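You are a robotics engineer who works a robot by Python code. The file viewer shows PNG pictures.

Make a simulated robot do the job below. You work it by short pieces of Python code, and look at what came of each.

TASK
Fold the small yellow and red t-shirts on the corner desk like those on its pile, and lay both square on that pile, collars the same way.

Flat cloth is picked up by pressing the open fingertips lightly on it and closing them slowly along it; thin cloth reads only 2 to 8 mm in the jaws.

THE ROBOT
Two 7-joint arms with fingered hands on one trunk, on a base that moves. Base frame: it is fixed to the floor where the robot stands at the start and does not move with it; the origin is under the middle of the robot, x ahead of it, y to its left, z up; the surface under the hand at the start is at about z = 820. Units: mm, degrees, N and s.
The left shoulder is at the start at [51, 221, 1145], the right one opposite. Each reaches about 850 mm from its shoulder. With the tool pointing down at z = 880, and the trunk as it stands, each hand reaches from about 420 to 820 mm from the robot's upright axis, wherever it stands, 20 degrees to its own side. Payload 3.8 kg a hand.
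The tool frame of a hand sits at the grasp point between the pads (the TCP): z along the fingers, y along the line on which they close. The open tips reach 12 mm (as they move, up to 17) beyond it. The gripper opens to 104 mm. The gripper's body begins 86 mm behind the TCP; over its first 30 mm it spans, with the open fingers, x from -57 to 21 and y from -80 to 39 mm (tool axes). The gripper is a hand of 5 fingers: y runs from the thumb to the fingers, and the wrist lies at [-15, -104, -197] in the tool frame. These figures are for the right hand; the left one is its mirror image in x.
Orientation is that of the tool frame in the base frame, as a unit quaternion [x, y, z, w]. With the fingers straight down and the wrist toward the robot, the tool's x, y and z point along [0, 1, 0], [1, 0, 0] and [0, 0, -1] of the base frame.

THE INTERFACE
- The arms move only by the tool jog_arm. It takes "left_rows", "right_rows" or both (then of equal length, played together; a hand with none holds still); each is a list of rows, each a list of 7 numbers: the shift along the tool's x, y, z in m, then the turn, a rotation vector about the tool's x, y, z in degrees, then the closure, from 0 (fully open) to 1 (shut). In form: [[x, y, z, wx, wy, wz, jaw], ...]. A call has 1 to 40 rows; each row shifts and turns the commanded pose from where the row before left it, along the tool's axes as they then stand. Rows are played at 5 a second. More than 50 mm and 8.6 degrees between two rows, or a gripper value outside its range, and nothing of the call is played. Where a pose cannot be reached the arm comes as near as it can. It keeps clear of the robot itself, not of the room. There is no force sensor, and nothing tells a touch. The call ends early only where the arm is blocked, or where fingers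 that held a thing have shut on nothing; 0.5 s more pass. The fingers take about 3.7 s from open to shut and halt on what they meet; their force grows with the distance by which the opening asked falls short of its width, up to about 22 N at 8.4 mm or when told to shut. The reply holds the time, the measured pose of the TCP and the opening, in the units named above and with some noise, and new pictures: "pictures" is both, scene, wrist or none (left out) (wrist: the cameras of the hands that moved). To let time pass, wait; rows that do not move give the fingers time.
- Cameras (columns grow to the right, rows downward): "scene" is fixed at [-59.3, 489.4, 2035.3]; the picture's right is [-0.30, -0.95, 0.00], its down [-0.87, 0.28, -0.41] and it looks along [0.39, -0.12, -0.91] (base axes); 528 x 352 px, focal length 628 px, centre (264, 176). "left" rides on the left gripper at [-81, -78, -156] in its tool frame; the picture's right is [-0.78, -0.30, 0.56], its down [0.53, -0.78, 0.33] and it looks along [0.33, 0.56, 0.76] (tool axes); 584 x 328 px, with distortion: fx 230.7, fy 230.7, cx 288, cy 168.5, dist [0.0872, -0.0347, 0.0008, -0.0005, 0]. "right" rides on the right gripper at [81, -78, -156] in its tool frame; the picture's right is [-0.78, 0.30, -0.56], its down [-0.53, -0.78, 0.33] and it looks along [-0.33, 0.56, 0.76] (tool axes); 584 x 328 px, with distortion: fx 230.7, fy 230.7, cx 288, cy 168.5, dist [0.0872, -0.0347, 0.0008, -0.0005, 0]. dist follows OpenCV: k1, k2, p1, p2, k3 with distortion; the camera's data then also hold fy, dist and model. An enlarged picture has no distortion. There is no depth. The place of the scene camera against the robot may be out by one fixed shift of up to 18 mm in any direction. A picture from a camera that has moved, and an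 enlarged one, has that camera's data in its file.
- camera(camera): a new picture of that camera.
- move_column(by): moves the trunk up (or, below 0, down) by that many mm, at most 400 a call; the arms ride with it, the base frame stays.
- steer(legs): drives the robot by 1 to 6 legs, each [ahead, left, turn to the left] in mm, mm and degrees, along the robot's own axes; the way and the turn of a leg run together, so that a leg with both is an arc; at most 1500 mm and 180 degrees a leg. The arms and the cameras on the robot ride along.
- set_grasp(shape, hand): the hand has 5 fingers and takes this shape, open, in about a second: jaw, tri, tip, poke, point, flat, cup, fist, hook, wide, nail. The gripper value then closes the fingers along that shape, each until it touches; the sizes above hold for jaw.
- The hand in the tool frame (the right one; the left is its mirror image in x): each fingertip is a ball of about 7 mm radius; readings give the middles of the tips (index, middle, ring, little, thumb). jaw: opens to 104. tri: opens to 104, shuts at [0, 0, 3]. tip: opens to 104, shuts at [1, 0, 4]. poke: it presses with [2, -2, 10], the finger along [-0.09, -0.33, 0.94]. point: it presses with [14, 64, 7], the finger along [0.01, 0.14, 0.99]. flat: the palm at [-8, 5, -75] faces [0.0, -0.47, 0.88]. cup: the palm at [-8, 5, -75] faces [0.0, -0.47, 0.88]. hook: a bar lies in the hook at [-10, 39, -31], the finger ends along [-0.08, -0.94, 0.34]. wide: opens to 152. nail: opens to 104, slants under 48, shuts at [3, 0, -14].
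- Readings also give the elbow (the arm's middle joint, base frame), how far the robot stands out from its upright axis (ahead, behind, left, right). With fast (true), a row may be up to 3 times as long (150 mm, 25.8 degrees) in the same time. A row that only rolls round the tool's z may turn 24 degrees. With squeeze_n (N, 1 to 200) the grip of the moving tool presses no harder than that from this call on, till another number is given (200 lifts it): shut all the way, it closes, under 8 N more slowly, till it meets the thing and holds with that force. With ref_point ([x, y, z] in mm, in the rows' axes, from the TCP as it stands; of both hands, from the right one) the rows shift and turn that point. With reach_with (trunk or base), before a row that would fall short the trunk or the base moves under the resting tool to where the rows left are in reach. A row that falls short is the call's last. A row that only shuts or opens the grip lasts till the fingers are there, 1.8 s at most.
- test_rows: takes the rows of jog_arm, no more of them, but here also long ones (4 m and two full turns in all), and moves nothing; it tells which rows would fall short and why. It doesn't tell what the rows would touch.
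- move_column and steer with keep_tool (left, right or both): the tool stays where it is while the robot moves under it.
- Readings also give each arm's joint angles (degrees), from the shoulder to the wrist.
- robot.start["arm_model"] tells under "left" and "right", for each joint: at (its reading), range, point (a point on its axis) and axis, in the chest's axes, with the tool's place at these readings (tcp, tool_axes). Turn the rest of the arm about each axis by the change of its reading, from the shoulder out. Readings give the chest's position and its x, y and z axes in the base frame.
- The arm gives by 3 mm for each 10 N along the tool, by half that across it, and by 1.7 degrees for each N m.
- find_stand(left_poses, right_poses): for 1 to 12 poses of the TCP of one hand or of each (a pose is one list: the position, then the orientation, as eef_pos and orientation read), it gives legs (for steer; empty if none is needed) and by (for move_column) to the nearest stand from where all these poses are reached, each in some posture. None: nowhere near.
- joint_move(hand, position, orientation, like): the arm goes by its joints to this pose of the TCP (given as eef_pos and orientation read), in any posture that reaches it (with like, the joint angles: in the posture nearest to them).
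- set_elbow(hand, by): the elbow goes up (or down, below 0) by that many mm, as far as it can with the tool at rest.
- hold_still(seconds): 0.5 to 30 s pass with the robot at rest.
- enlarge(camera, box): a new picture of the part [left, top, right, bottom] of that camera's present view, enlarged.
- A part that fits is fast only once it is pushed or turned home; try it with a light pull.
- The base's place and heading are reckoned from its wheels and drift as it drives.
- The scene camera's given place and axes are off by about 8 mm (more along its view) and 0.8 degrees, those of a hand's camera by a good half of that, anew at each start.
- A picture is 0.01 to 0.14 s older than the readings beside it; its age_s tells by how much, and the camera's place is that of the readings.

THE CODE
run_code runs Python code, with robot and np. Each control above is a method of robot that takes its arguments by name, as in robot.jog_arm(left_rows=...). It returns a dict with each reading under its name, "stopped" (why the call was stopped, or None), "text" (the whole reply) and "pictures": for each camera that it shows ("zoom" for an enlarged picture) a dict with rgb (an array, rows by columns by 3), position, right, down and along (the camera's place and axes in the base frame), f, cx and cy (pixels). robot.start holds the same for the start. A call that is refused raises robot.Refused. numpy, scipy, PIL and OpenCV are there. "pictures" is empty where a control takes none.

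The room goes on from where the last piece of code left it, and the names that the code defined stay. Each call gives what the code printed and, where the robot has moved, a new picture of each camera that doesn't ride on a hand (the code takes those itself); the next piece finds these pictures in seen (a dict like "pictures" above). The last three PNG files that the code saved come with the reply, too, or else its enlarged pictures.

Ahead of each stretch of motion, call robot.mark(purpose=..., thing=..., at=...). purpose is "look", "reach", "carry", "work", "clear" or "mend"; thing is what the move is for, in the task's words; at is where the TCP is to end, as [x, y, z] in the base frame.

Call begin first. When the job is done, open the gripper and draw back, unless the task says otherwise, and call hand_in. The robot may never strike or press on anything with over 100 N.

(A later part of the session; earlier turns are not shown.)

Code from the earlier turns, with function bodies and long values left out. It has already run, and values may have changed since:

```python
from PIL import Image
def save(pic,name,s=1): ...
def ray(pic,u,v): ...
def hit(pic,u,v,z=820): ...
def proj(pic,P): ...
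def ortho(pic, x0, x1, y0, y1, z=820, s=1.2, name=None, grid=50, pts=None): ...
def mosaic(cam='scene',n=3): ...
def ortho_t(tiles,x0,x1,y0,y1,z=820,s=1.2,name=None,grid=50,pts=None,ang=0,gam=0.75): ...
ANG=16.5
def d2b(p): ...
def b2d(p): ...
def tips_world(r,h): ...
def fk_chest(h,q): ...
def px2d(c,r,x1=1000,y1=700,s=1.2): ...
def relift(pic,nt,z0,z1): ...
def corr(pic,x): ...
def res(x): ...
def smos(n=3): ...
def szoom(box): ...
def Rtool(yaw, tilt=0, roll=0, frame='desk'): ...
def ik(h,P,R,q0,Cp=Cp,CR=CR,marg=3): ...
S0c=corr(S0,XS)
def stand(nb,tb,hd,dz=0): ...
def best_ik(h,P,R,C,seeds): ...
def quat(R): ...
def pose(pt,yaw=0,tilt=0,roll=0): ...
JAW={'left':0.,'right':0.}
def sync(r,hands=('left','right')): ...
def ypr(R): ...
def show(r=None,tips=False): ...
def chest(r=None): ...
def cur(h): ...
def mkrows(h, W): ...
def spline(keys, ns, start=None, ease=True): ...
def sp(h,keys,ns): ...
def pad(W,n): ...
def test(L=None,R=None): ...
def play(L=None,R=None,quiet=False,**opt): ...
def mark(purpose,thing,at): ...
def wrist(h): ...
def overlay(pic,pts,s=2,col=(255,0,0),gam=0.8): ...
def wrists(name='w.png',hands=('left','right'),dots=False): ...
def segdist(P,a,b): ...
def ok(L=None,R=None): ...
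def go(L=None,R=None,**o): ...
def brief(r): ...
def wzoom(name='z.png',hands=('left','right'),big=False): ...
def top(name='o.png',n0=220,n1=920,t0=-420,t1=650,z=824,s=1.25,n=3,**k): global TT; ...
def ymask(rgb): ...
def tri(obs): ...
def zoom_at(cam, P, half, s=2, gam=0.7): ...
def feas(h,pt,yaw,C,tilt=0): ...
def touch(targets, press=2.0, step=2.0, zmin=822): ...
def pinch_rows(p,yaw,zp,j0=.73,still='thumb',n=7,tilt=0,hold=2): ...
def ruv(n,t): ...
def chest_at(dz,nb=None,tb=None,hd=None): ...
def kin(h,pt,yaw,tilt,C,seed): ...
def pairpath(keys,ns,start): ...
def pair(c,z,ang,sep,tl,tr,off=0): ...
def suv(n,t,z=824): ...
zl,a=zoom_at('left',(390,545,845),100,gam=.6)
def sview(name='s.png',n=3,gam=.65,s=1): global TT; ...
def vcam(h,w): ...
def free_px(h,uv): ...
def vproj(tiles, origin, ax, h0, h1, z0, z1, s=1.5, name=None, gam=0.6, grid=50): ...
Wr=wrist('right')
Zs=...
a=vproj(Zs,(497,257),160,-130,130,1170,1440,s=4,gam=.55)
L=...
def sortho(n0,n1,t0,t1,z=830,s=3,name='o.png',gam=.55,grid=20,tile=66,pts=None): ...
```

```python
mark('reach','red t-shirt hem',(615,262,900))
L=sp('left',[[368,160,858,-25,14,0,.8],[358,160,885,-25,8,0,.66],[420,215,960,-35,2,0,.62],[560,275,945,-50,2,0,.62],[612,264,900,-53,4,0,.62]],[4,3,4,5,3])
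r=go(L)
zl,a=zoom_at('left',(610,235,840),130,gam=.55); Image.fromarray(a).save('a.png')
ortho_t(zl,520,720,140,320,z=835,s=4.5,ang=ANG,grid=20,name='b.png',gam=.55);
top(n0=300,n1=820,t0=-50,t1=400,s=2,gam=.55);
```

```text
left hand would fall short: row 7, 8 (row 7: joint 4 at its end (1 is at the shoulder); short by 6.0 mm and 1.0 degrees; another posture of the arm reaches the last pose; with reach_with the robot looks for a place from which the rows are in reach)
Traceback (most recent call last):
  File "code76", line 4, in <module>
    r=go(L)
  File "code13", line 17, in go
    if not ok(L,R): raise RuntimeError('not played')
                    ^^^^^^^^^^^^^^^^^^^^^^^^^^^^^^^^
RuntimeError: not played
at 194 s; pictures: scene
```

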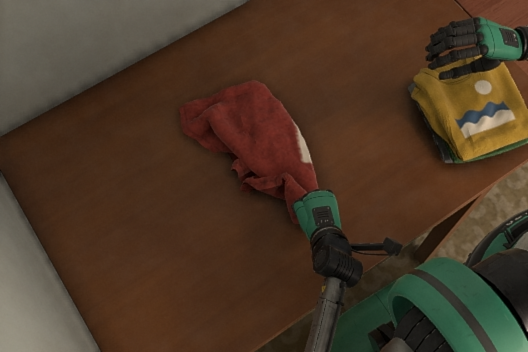

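```python
L=sp('left',[[370,160,858,-25,10,0,.8],[368,160,888,-28,0,0,.66],[450,210,955,-38,0,0,.62],[565,275,945,-50,2,0,.62],[612,264,900,-53,4,0,.62]],[4,3,4,5,3])
r=go(L)
zl,a=zoom_at('left',(610,235,840),130,gam=.55); Image.fromarray(a).save('a.png')
ortho_t(zl,520,720,140,320,z=835,s=4.5,ang=ANG,grid=20,name='b.png',gam=.55);
top(n0=300,n1=820,t0=-50,t1=400,s=2,gam=.55);
```

```text
t 197.9 stopped: None
left [612.9 264.1 901.1] ypr [-53.2   4.1  -0.1] w 38.6 cmd-meas [-0.9 -0.1 -1.1] q [40, 41, -26, 75, 76, -67, -45] elb [ 229.  415. 1064.]
right [ 420.1 -101.2 1085.3] ypr [69.6 58.  -4.8] w 47.3 cmd-meas [-0.1  1.2 -0.3] q [-2, 48, -2, 124, 130, -43, -75] elb [  37. -418. 1033.]
at 198 s; pictures: scene, a.png, b.png, o.png
```

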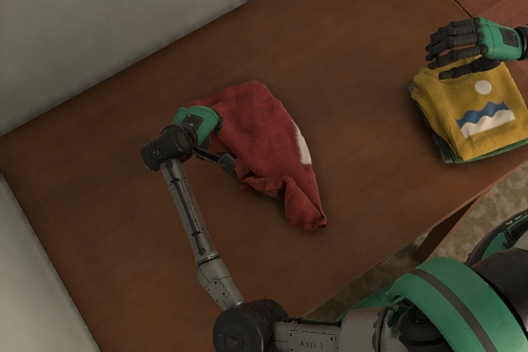

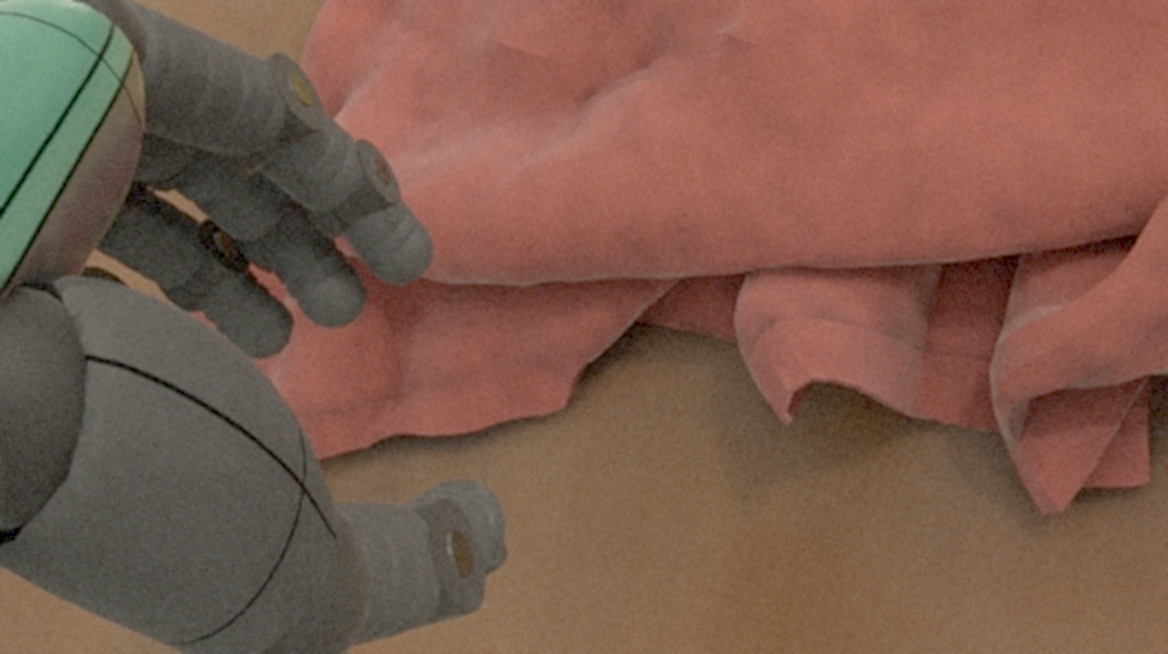

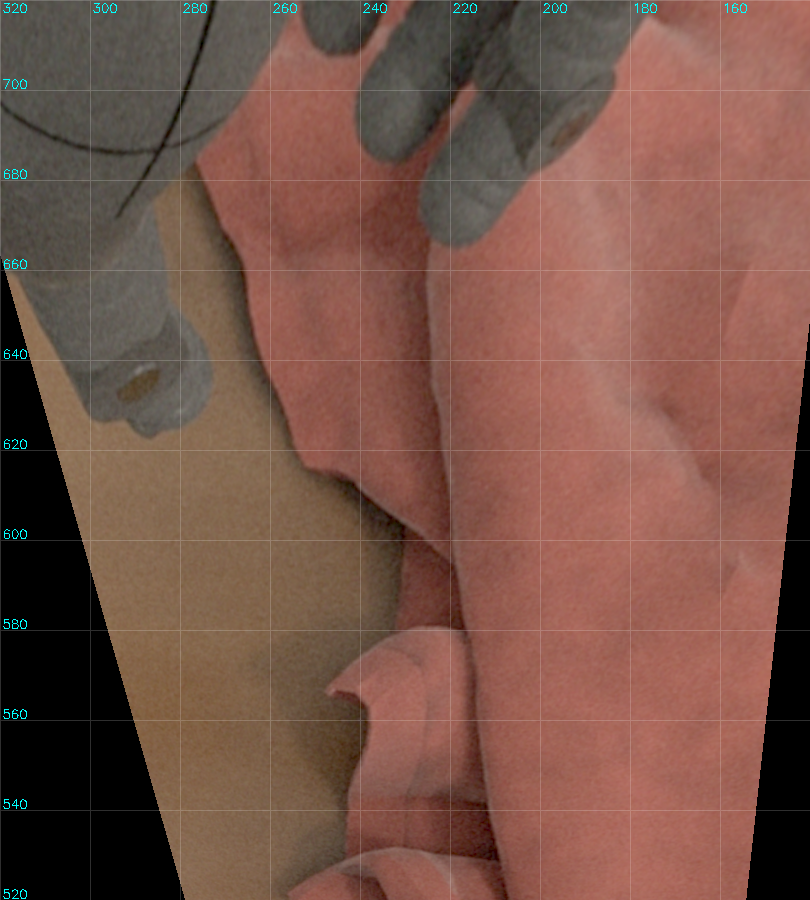

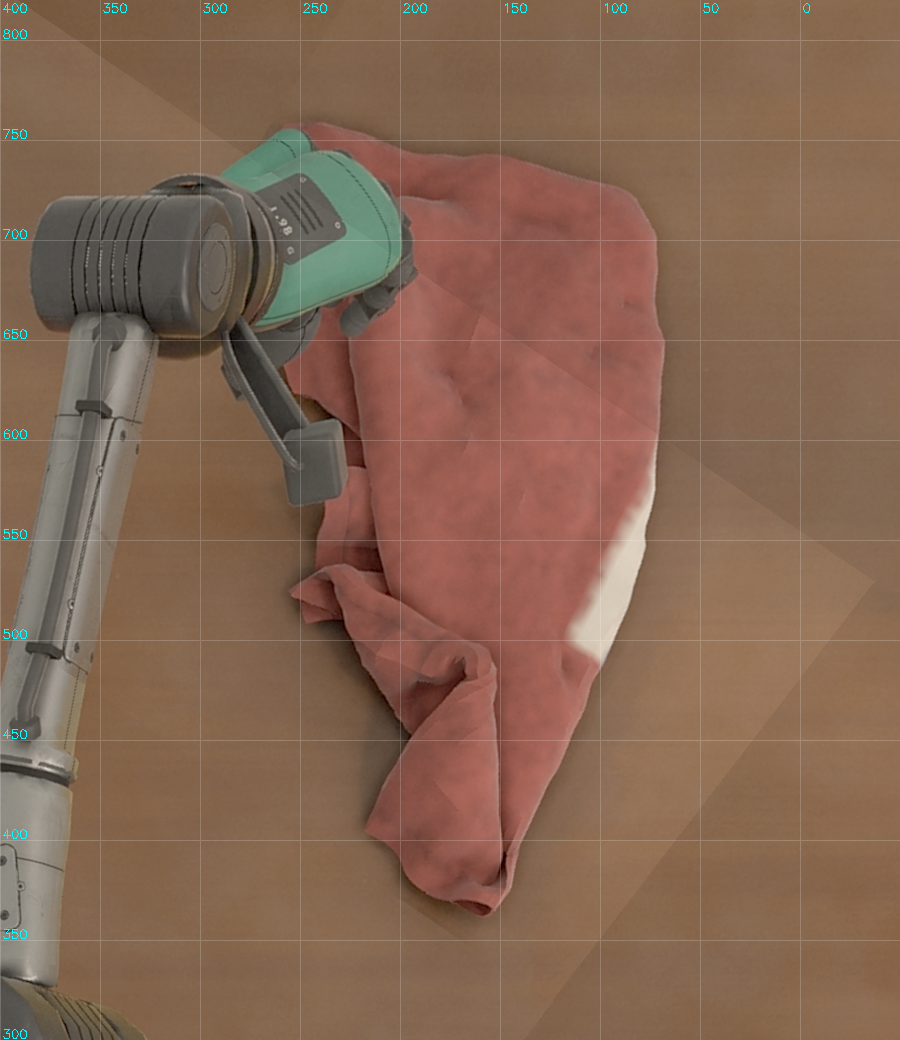

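```python
wl=[626,247,831,-40,4,0,.75]
mark('reach','red t-shirt hem corner',wl)
r=go(sp('left',[[622,252,865,-42,4,0,.75],wl],[3,3]),quiet=True); brief(r); wzoom('z0.png',hands=('left',))
L=pinch_rows((626,247),-40,831,.75,'none',tilt=4,n=7)
L+=list(spline([[618,258,865,-40,3,0,1],[600,250,915,-38,3,0,1]],[3,3],L[-1]))
mark('work','red t-shirt hem corner',L[-1])
r=go(L); wrists(); 
```

```text
left cmd z 831.0 meas [626.8 246.1 832.3] w 27.4 tip z [830.5 829.7 833.7 827.9] local [ 19.8   3.2  19.6   3.9 -19.8   3. ] [-40.3   4.   -0.4]
   right cmd z 1085.0 meas [ 419.9 -101.1 1085.4] w 47.3 tip z [1109.  1109.8 1114.  1055.5] local [ 30.7   4.   30.9   4.3 -32.6   4.2] [69.6 58.  -4.8]
STOPPED time: 203.4
left_eef_pos: [509.1, 415.4, 901.1]
left_orientation: [0.829, 0.558, 0.012, 0.023]
left_width: 0.0
left_shape: jaw
left_fingertips: [[-5.7, 6.7, 3.9], [11.1, 6.4, 2.8], [27.4, 3.9, 0.4], [44.0, 5.8, -12.2], [1.2, -2.9, 1.6]]
left_joint angles: [35.4, 43.2, -26.4, 85.9, 64.3, -62.2, -21.7]
left_elbow: [82.0, 466.0, 1055.9]
right_eef_pos: [431.0, 22.2, 1085.5]
right_orientation: [0.051, 0.872, 0.484, 0.053]
right_width: 47.3
right_shape: jaw
right_fingertips: [[6.9, 30.7, 4.0], [-11.2, 30.9, 4.3], [-27.0, 32.1, -0.4], [-42.7, 33.9, -11.9], [-0.2, -32.6, 4.2]]
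right_joint angles: [-1.8, 48.1, -2.2, 123.5, 130.5, -42.7, -75.2]
right_elbow: [154.0, -390.1, 1033.0]
left joints allow a turn about the tool's z of: [80.0, -170.0]
trunk travel left (down, up): [-304.0, 152.0]
robot x, y, heading: [14.0, 26.2, 13.6]
stands out: [620.0, 350.0, 490.0, 520.0]
chest position: [2.8, 24.3, 1232.8]
chest axes: [[0.9709, 0.2314, -0.0623], [-0.2318, 0.9728, 0.0001], [0.0606, 0.0144, 0.9981]]
stopped in row 15 (left hand): the held thing left the tool; the commanded pose is now the measured one
t 203.4 stopped: stopped in row 15 (left hand): the held thing left the tool; the commanded pose is now the measured one
left [606.1 253.7 901.1] ypr [-38.6   3.   -0.3] w 0.0 cmd-meas [0. 0. 0.] q [35, 43, -26, 86, 64, -62, -22] elb [ 211.  424. 1056.]
right [ 419.6 -101.1 1085.5] ypr [69.4 58.2 -4.7] w 47.3 cmd-meas [ 0.4  1.1 -0.5] q [-2, 48, -2, 124, 130, -43, -75] elb [  37. -418. 1033.]
at 203 s; pictures: scene, z0.png, w.png
```

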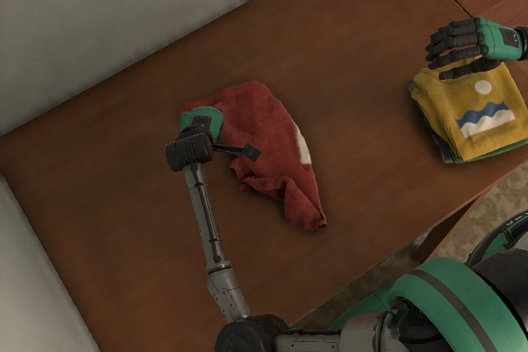

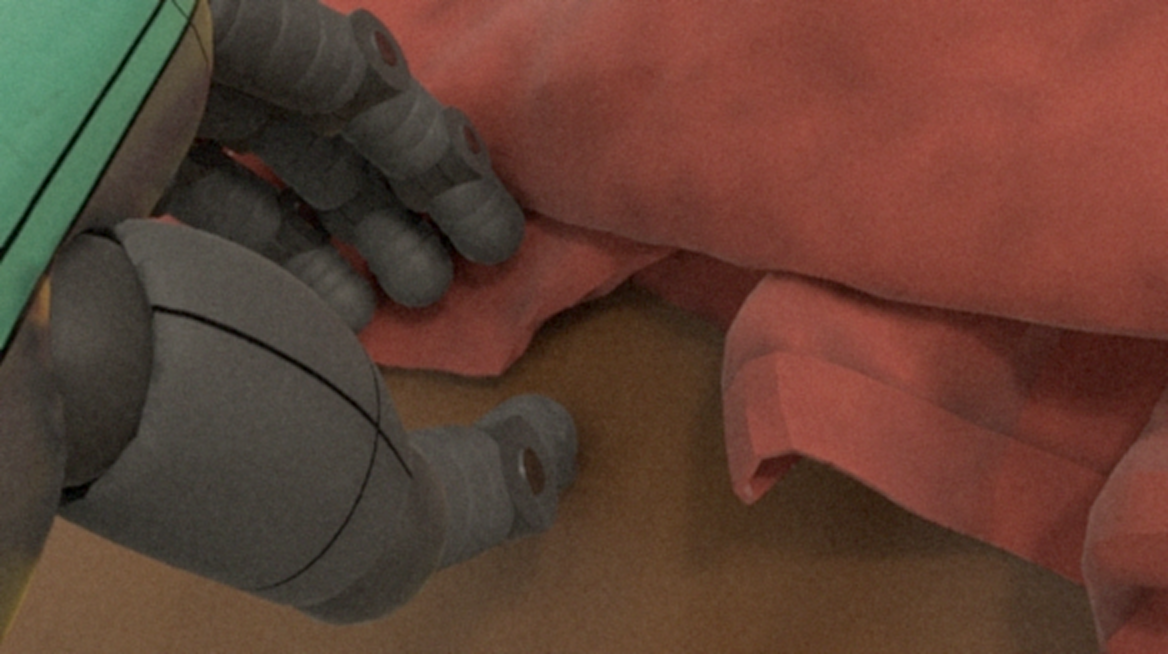

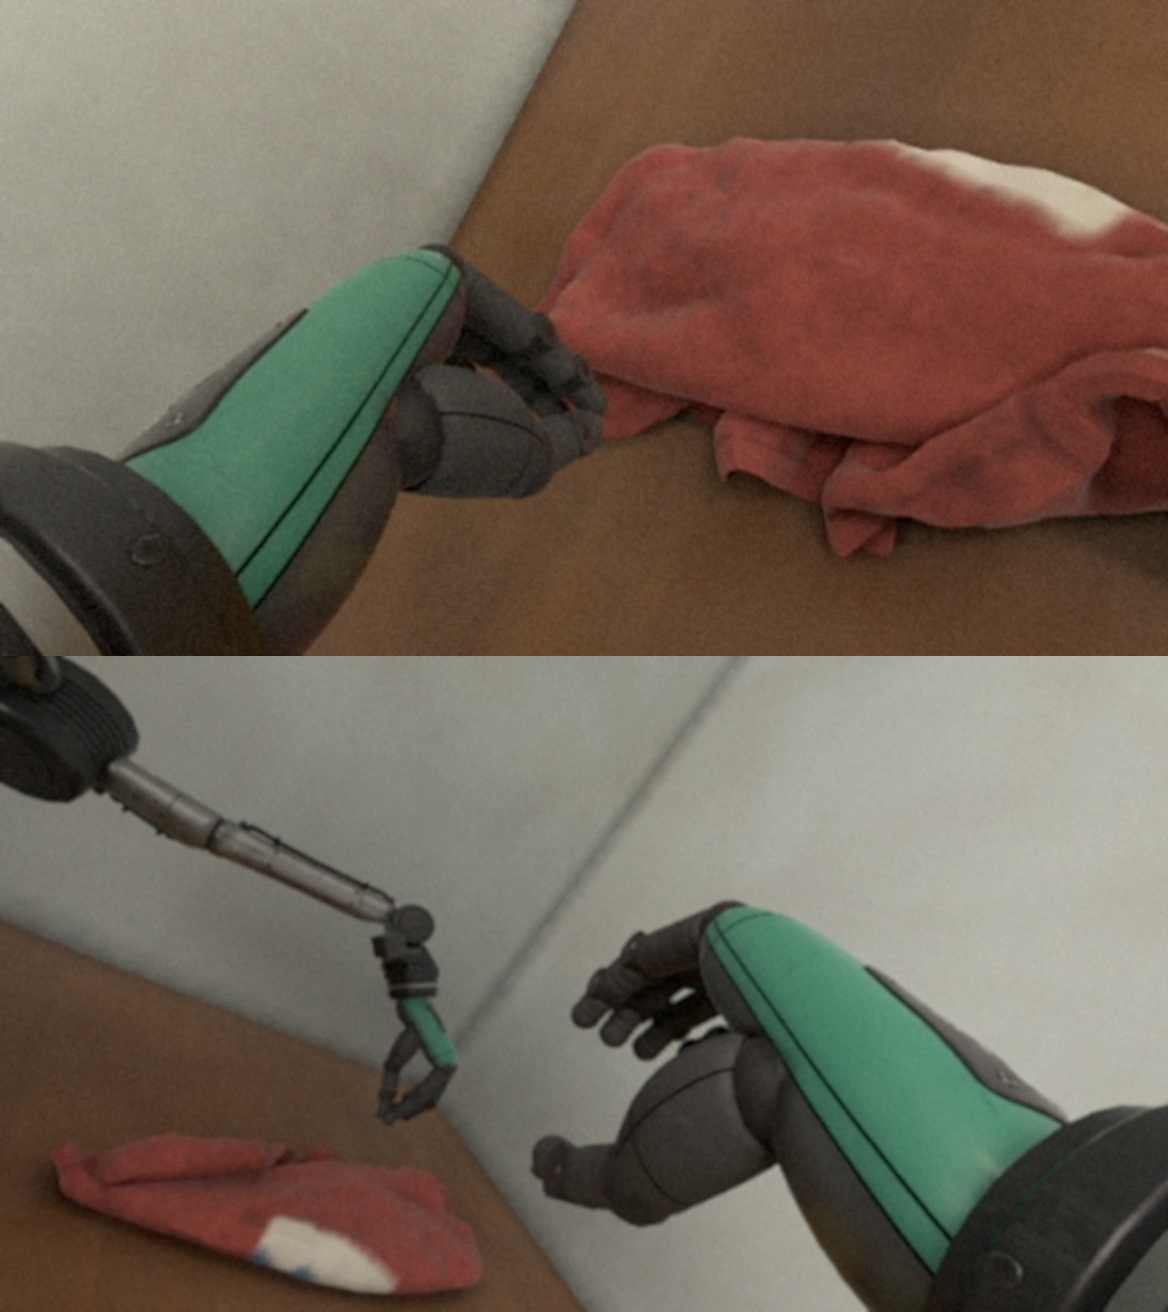

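```python
JAW['left']=1.
mark('mend','red t-shirt hem corner',(630,252,875))
r=go(sp('left',[[628,256,878,-32,4,0,.62]],[7]))
zl,a=zoom_at('left',(630,240,835),100,gam=.55); 
ortho_t(zl,560,720,170,320,z=830,s=5,ang=ANG,grid=20,name='b.png',gam=.55); Image.fromarray(a).save('a.png')
```

```text
t 205.2 stopped: None
left [628.6 255.4 877.7] ypr [-32.3   4.   -0.2] w 38.4 cmd-meas [-0.6  0.6  0.3] q [36, 40, -28, 81, 59, -58, -17] elb [ 217.  410. 1048.]
right [ 420.  -101.1 1085.3] ypr [69.4 58.  -4.7] w 47.3 cmd-meas [ 0.   1.1 -0.3] q [-2, 48, -2, 124, 130, -43, -75] elb [  37. -418. 1033.]
at 205 s; pictures: scene, b.png, a.png
```

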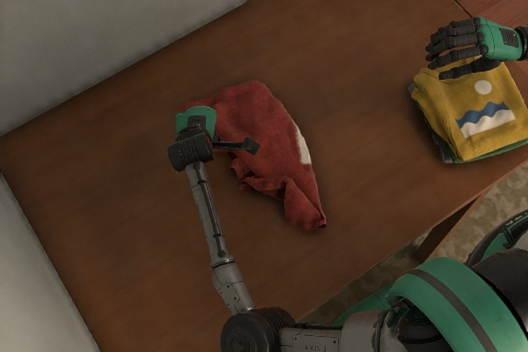

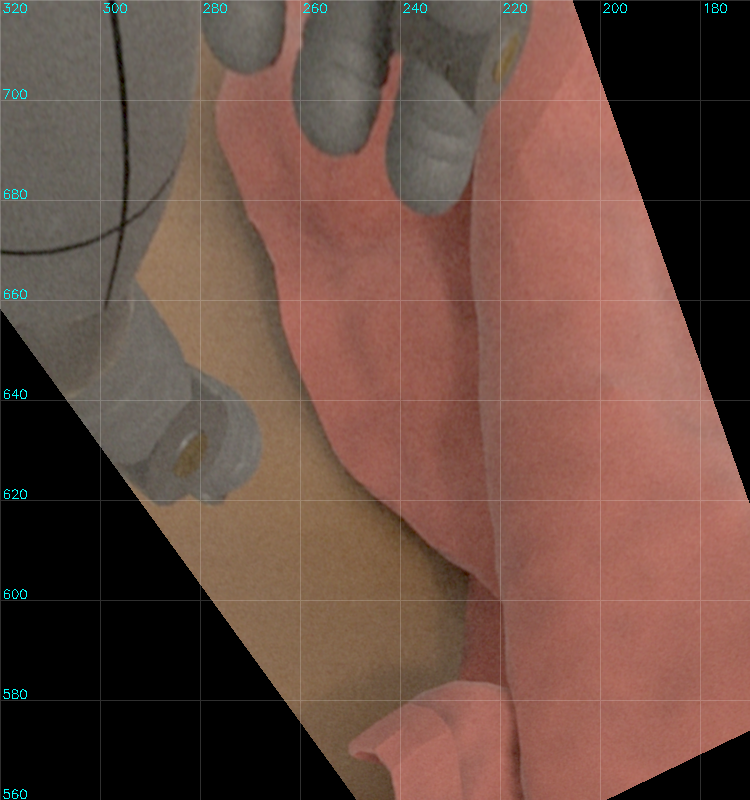

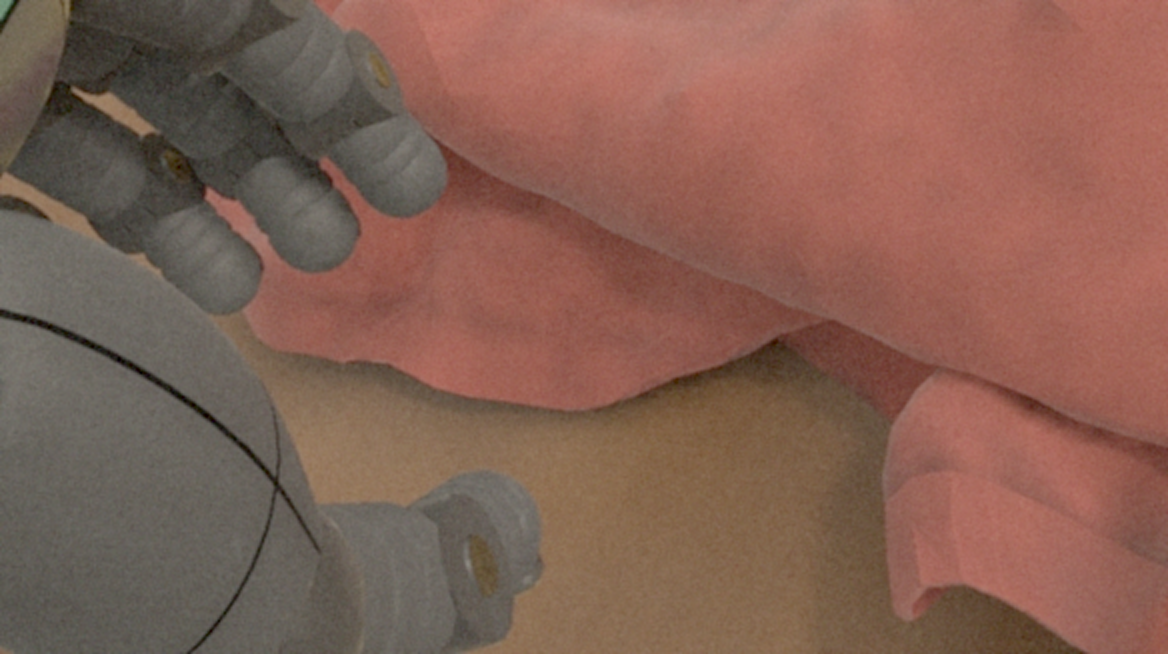

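```python
wl=[639,246,830,-25,4,0,.62]
r=go(sp('left',[[637,248,855,-27,4,0,.62],wl],[2,2]),quiet=True); brief(r)
L=pinch_rows((639,246),-25,830,.62,'none',tilt=4,n=9)
r=go(L,quiet=True); brief(r); wzoom('z0.png',hands=('left',))
if r['left_width']>4:
    mark('work','red t-shirt hem',(615,225,930))
    r=go(sp('left',[[632,252,870,-25,3,0,1],[615,225,935,-28,3,0,1]],[3,3])); wrists()
```

```text
left cmd z 830.0 meas [639.5 246.  832.8] w 39.2 tip z [830.3 830.4 835.8 828.1] local [ 26.6   4.4  27.5   4.3 -27.8   2.8] [-24.9   4.   -0.1]
   right cmd z 1085.0 meas [ 419.  -101.3 1085.6] w 47.3 tip z [1109.3 1110.1 1114.3 1055.7] local [ 30.7   4.   30.9   4.3 -32.6   4.2] [69.6 58.2 -4.8]
   left cmd z 830.0 meas [639.3 245.7 832. ] w 3.9 tip z [828.4 830.9 831.4 834.1] local [ 8.4  4.2  6.1  1.5  5.  -1.8] [-24.9   3.9  -0.2]
   right cmd z 1085.0 meas [ 419.3 -101.5 1085.5] w 47.3 tip z [1109.2 1110.  1114.2 1055.6] local [ 30.7   4.   30.9   4.3 -32.6   4.2] [69.6 58.2 -4.8]
at 209 s; pictures: scene, z0.png
```

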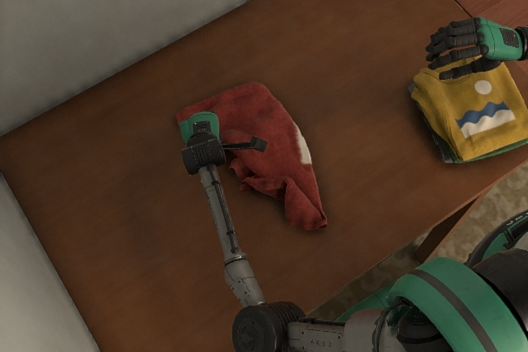

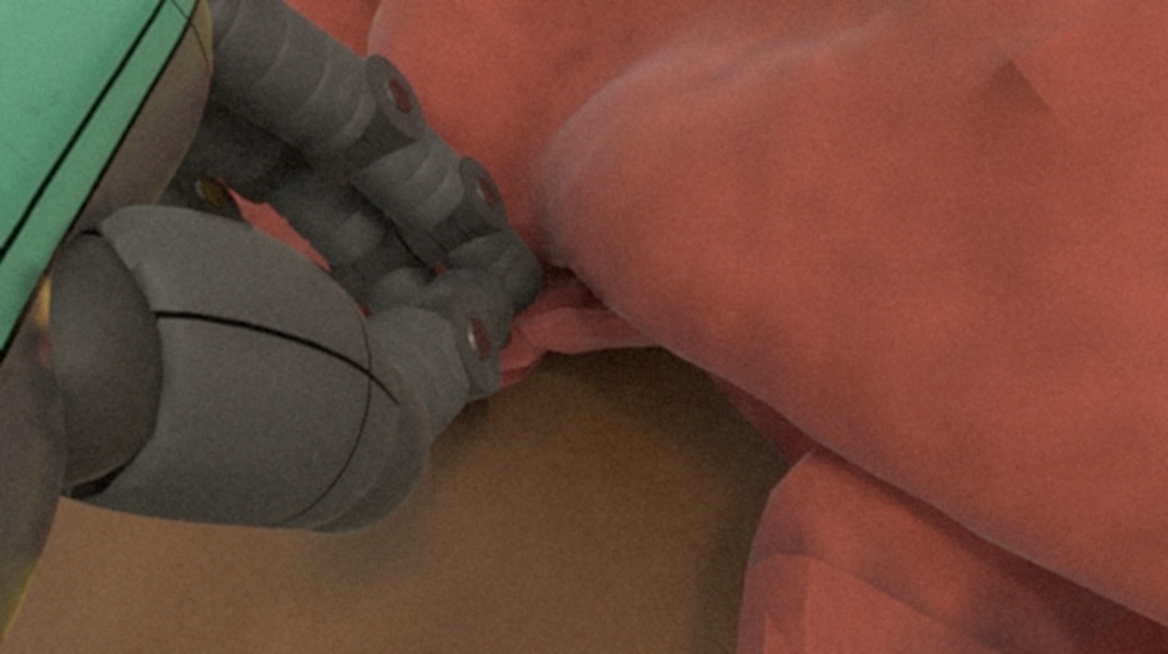

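```python
mark('work','red t-shirt hem',(625,240,890))
r=go(sp('left',[[637,248,850,-25,3,0,1],[628,240,890,-27,3,0,1]],[3,3]),quiet=True); brief(r); wzoom('z0.png',hands=('left',),big=True);
```

```text
STOPPED time: 210.9
left_eef_pos: [534.3, 409.3, 889.4]
left_orientation: [0.767, 0.641, 0.018, 0.02]
left_width: 0.0
left_shape: jaw
left_fingertips: [[-5.7, 6.0, 5.1], [11.0, 4.1, 4.2], [27.0, 2.1, -0.1], [42.8, 6.1, -11.4], [0.8, -2.8, 2.3]]
left_joint angles: [36.2, 38.7, -28.1, 84.9, 50.6, -59.8, -6.0]
left_elbow: [96.0, 450.0, 1045.0]
right_eef_pos: [430.9, 22.4, 1085.3]
right_orientation: [0.05, 0.872, 0.484, 0.053]
right_width: 47.3
right_shape: jaw
right_fingertips: [[6.9, 30.7, 4.0], [-11.2, 30.9, 4.3], [-27.0, 32.1, -0.4], [-42.7, 33.9, -11.9], [-0.2, -32.6, 4.2]]
right_joint angles: [-1.8, 48.1, -2.2, 123.6, 130.5, -42.7, -75.2]
right_elbow: [154.0, -390.1, 1033.0]
left joints allow a turn about the tool's z of: [70.0, -140.0]
trunk travel left (down, up): [-304.0, 152.0]
robot x, y, heading: [14.0, 26.2, 13.6]
stands out: [640.0, 350.0, 470.0, 520.0]
chest position: [2.9, 24.3, 1232.8]
chest axes: [[0.9709, 0.2314, -0.0625], [-0.2318, 0.9728, 0.0001], [0.0609, 0.0144, 0.998]]
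stopped in row 6 (left hand): the held thing left the tool; the commanded pose is now the measured one
   left cmd z 889.4 meas [628.5 240.7 889.4] w 0.0 tip z [884.6 885.4 889.7 887. ] local [ 6.   5.1  4.1  4.2 -2.8  2.3] [-26.7   3.1   0.1]
   right cmd z 1085.0 meas [ 419.5 -100.9 1085.3] w 47.3 tip z [1109.  1109.8 1114.  1055.4] local [ 30.7   4.   30.9   4.3 -32.6   4.2] [69.6 58.2 -4.8]
at 211 s; pictures: scene, z0.png
```

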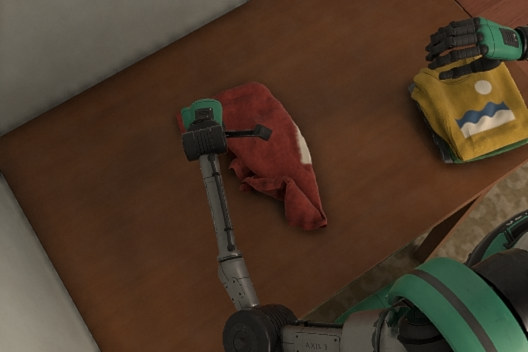

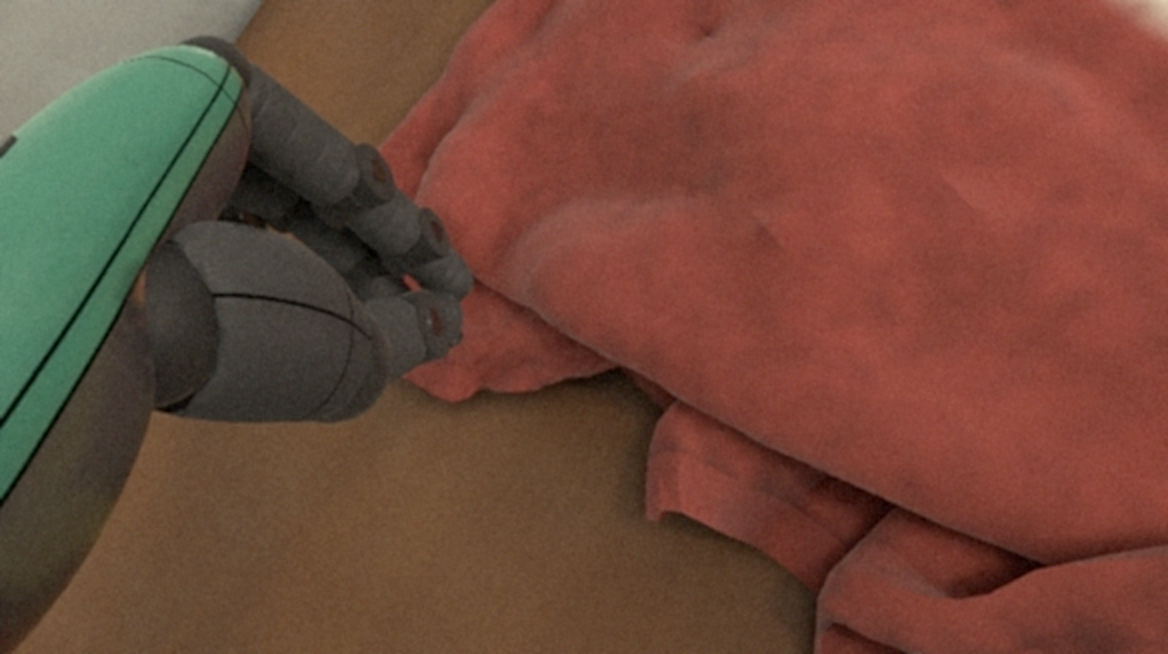

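```python
JAW['left']=1.
wl=[655,207,843,-65,0,0,.55]
mark('mend','red t-shirt lower half',wl)
r=go(sp('left',[[650,212,895,-58,0,0,.55],[655,207,875,-65,0,0,.55],wl],[7,2,3]),quiet=True); brief(r); wzoom('z0.png',hands=('left',),big=True)
L=pinch_rows((655,207),-65,843,.55,'none',n=10)
r=go(L,quiet=True); brief(r)
mark('work','red t-shirt lower half',(650,185,910))
r=go(sp('left',[[650,185,915,-62,0,0,1]],[4]),quiet=True); brief(r); wrists();
```

```text
left cmd z 843.0 meas [655.3 207.6 842.5] w 45.6 tip z [838.  838.4 842.  839.8] local [ 29.6   4.5  31.2   4.1 -30.5   2.7] [-64.8  -0.1   0.1]
   right cmd z 1085.0 meas [ 419.9 -100.9 1085.1] w 47.3 tip z [1108.7 1109.5 1113.7 1055.2] local [ 30.7   4.   30.9   4.3 -32.6   4.2] [69.5 58.  -4.6]
   left cmd z 843.0 meas [655.1 207.6 842.9] w 8.4 tip z [838.7 840.7 842.  842.2] local [12.5  4.2 10.9  2.2 -4.7  0.7] [-64.8  -0.1   0.1]
   right cmd z 1085.0 meas [ 419.7 -100.9 1085.2] w 47.3 tip z [1108.8 1109.6 1113.8 1055.3] local [ 30.7   4.   30.9   4.3 -32.6   4.2] [69.6 58.  -4.8]
   left cmd z 915.0 meas [650.2 185.4 915. ] w 7.0 tip z [910.7 911.  913.9 914.4] local [12.5  4.2 10.9  4.  -3.5  0.6] [-61.9  -0.1   0.3]
   right cmd z 1085.0 meas [ 419.6 -100.9 1085.2] w 47.3 tip z [1108.9 1109.7 1113.9 1055.3] local [ 30.7   4.   30.9   4.3 -32.6   4.2] [69.6 58.2 -4.8]
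at 218 s; pictures: scene, z0.png, w.png
```

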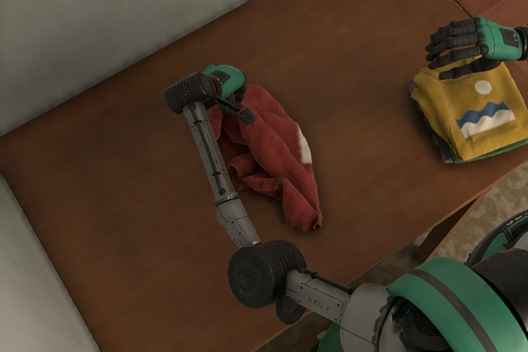

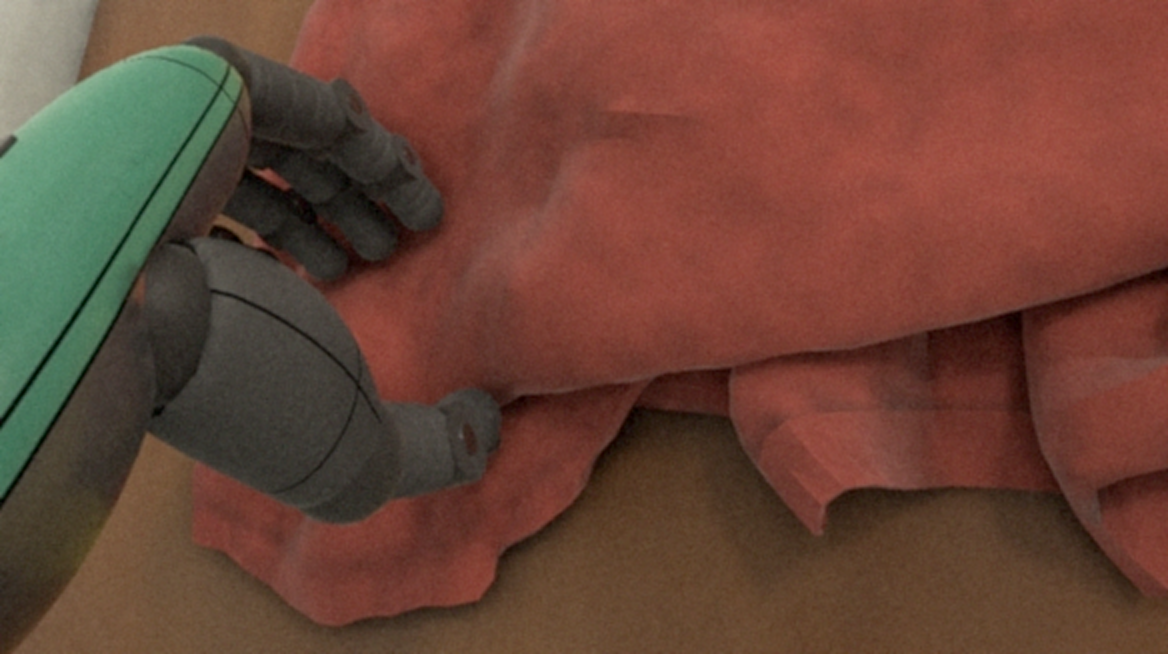

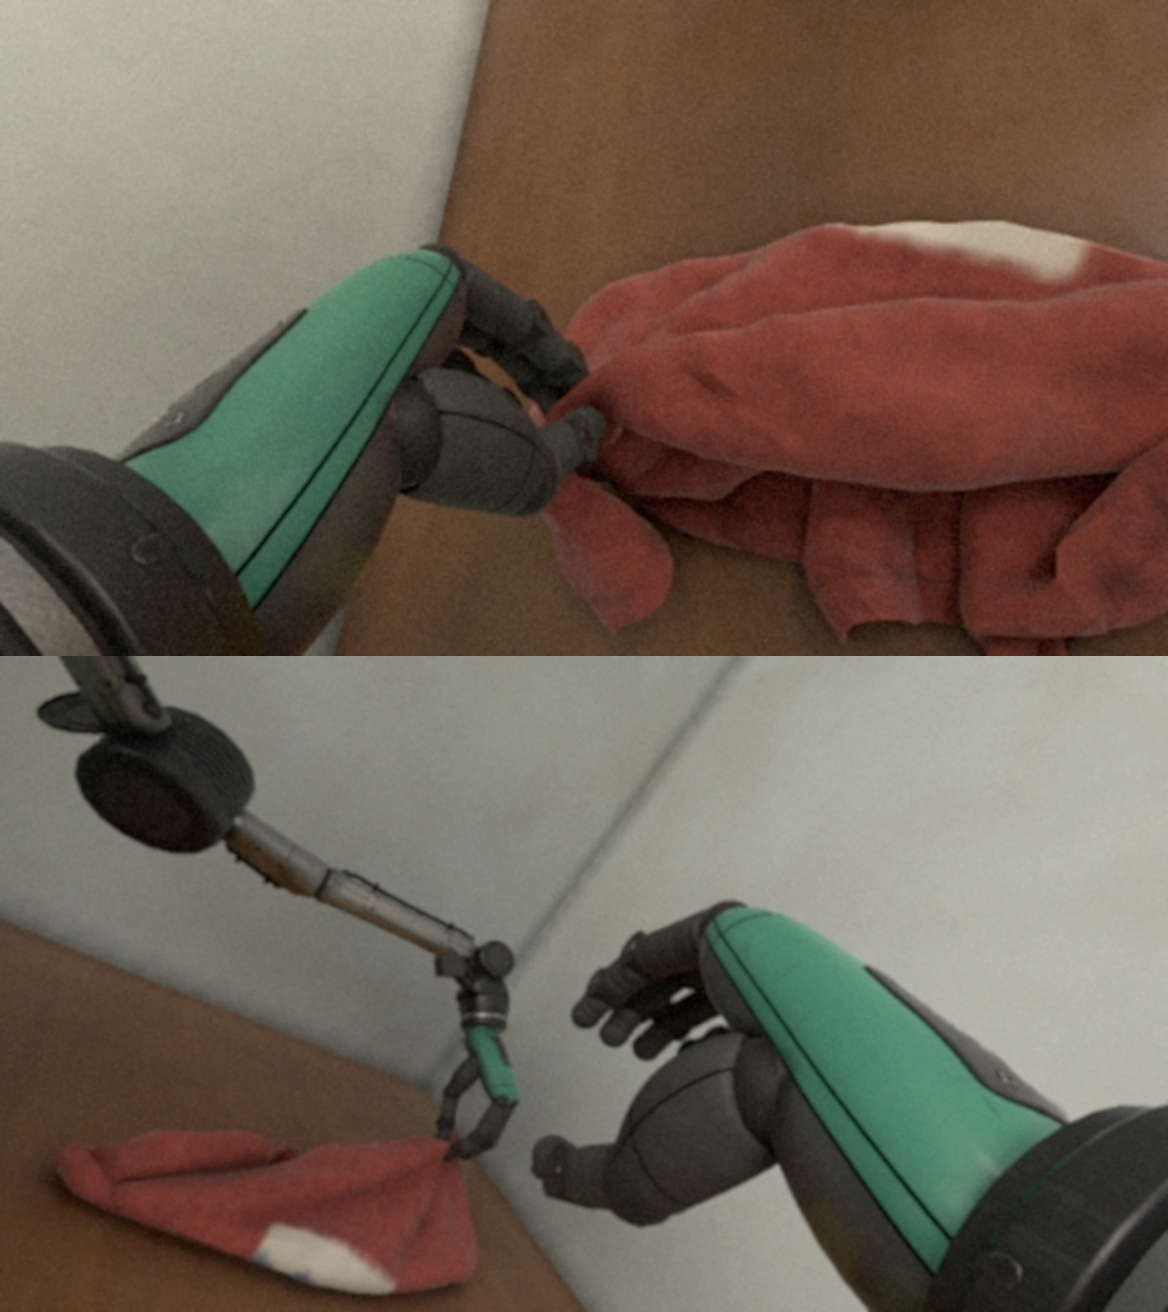

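```python
L=sp('left',[[640,120,1000,-56,0,0,1],[628,30,990,-50,0,0,1],[620,-50,905,-46,0,0,1]],[4,4,5])
R=sp('right',[[410,-130,1040,35,10,0,.6]],[13])
mark('work','red t-shirt lower half',L[-1])
r=go(L,R)
top(n0=300,n1=820,t0=-200,t1=350,s=2,gam=.55); wrists();
```

```text
t 221.2 stopped: None
left [621.  -50.3 904.7] ypr [-46.2   0.1  -0.1] w 7.0 cmd-meas [-1.   0.3  0.3] q [55, 7, -48, 66, 43, -63, -4] elb [ 304.  241. 1066.]
right [ 409.8 -131.2 1040.2] ypr [34.9  9.7  0.1] w 42.6 cmd-meas [ 0.2  1.2 -0.2] q [31, 66, -27, 140, 61, -63, 23] elb [ 106. -467. 1128.]
at 221 s; pictures: scene, o.png, w.png
```

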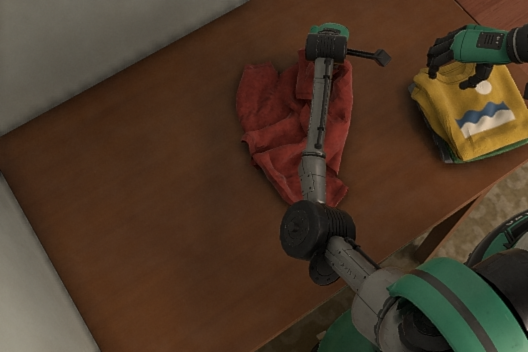

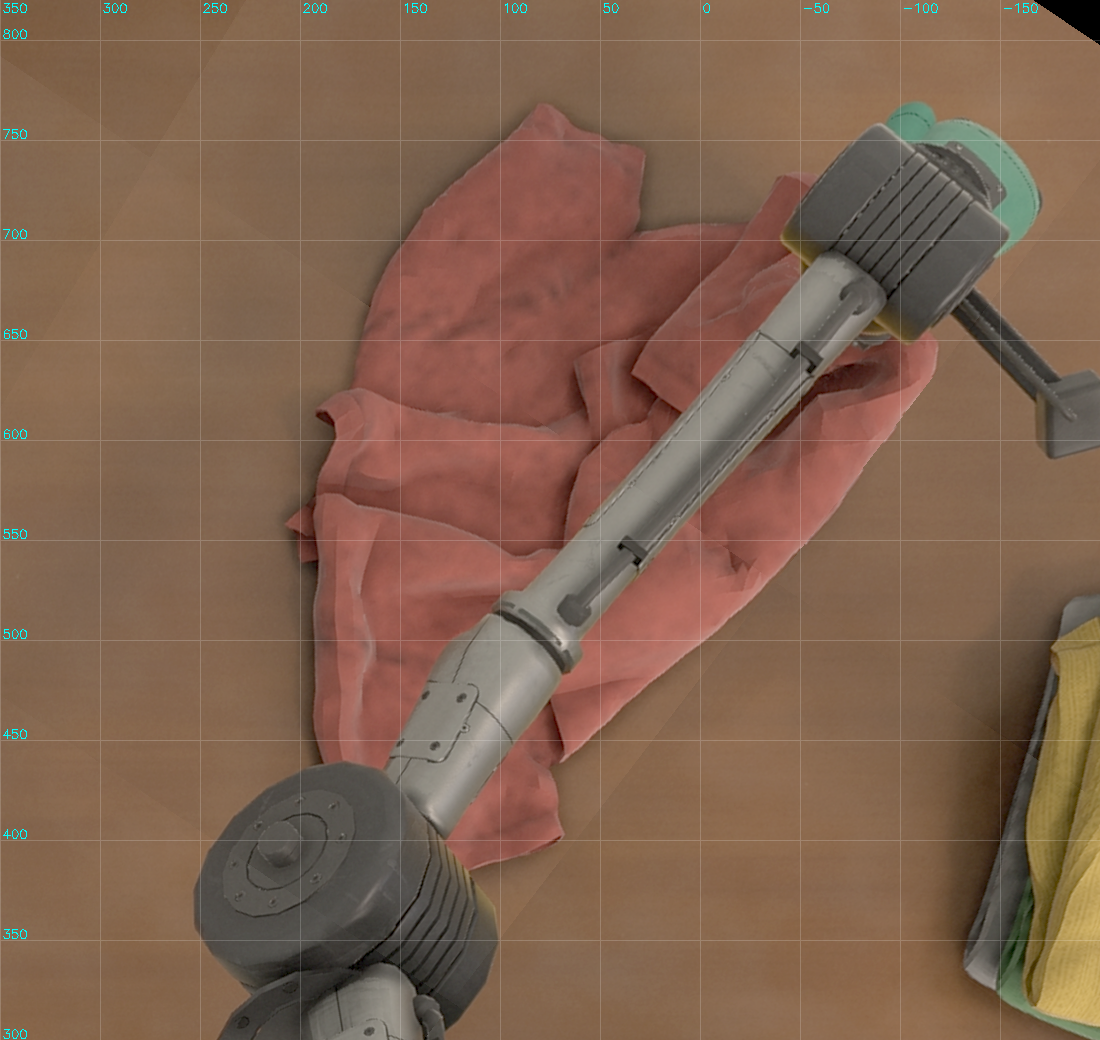

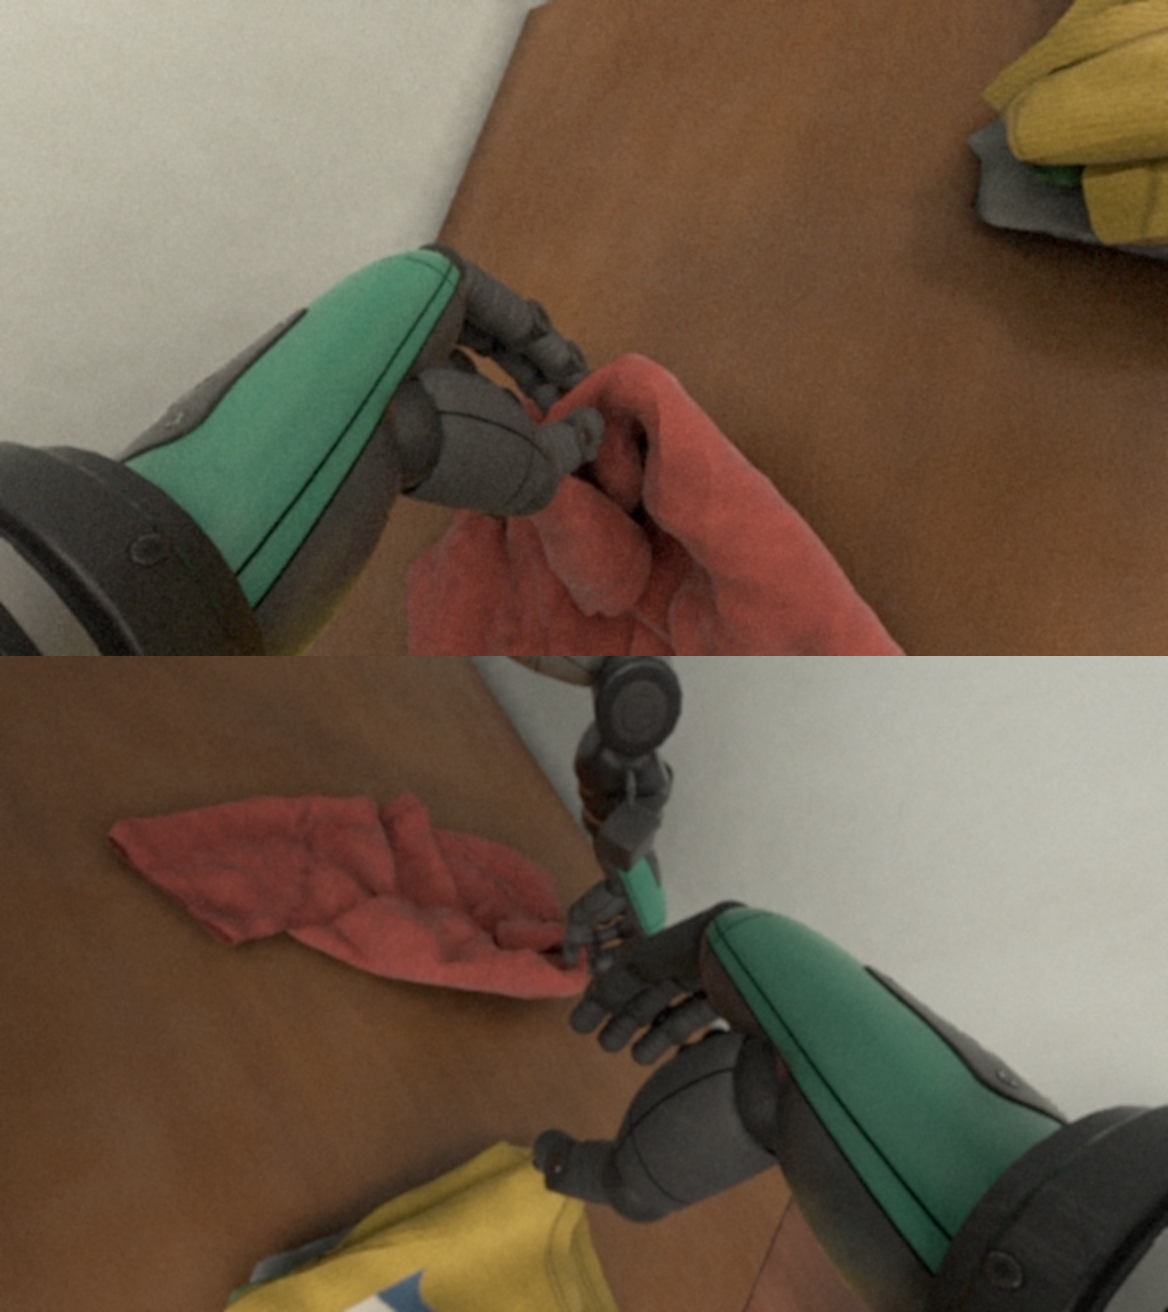

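```python
L=sp('left',[[618,-66,875,-46,0,0,.85],[618,-68,880,-46,0,0,.66],[610,-55,935,-44,0,0,.62],[520,110,975,-30,0,0,.62],[430,270,950,-22,0,0,.62]],[3,3,3,5,5])
mark('reach','red t-shirt near sleeve',L[-1])
r=go(L)
Ts=sortho(330,790,-130,230,z=835,s=2.8); wrists();
```

```text
t 225.8 stopped: None
left [430.5 270.  950.6] ypr [-22.2   0.   -0.2] w 38.1 cmd-meas [-0.5 -0.  -0.6] q [-17, 73, 9, 133, 56, -58, 23] elb [  76.  521. 1143.]
right [ 409.7 -131.1 1040.7] ypr [35.1  9.8  0.1] w 42.6 cmd-meas [ 0.3  1.1 -0.7] q [31, 66, -27, 140, 61, -63, 22] elb [ 106. -467. 1128.]
at 226 s; pictures: scene, o.png, w.png
```

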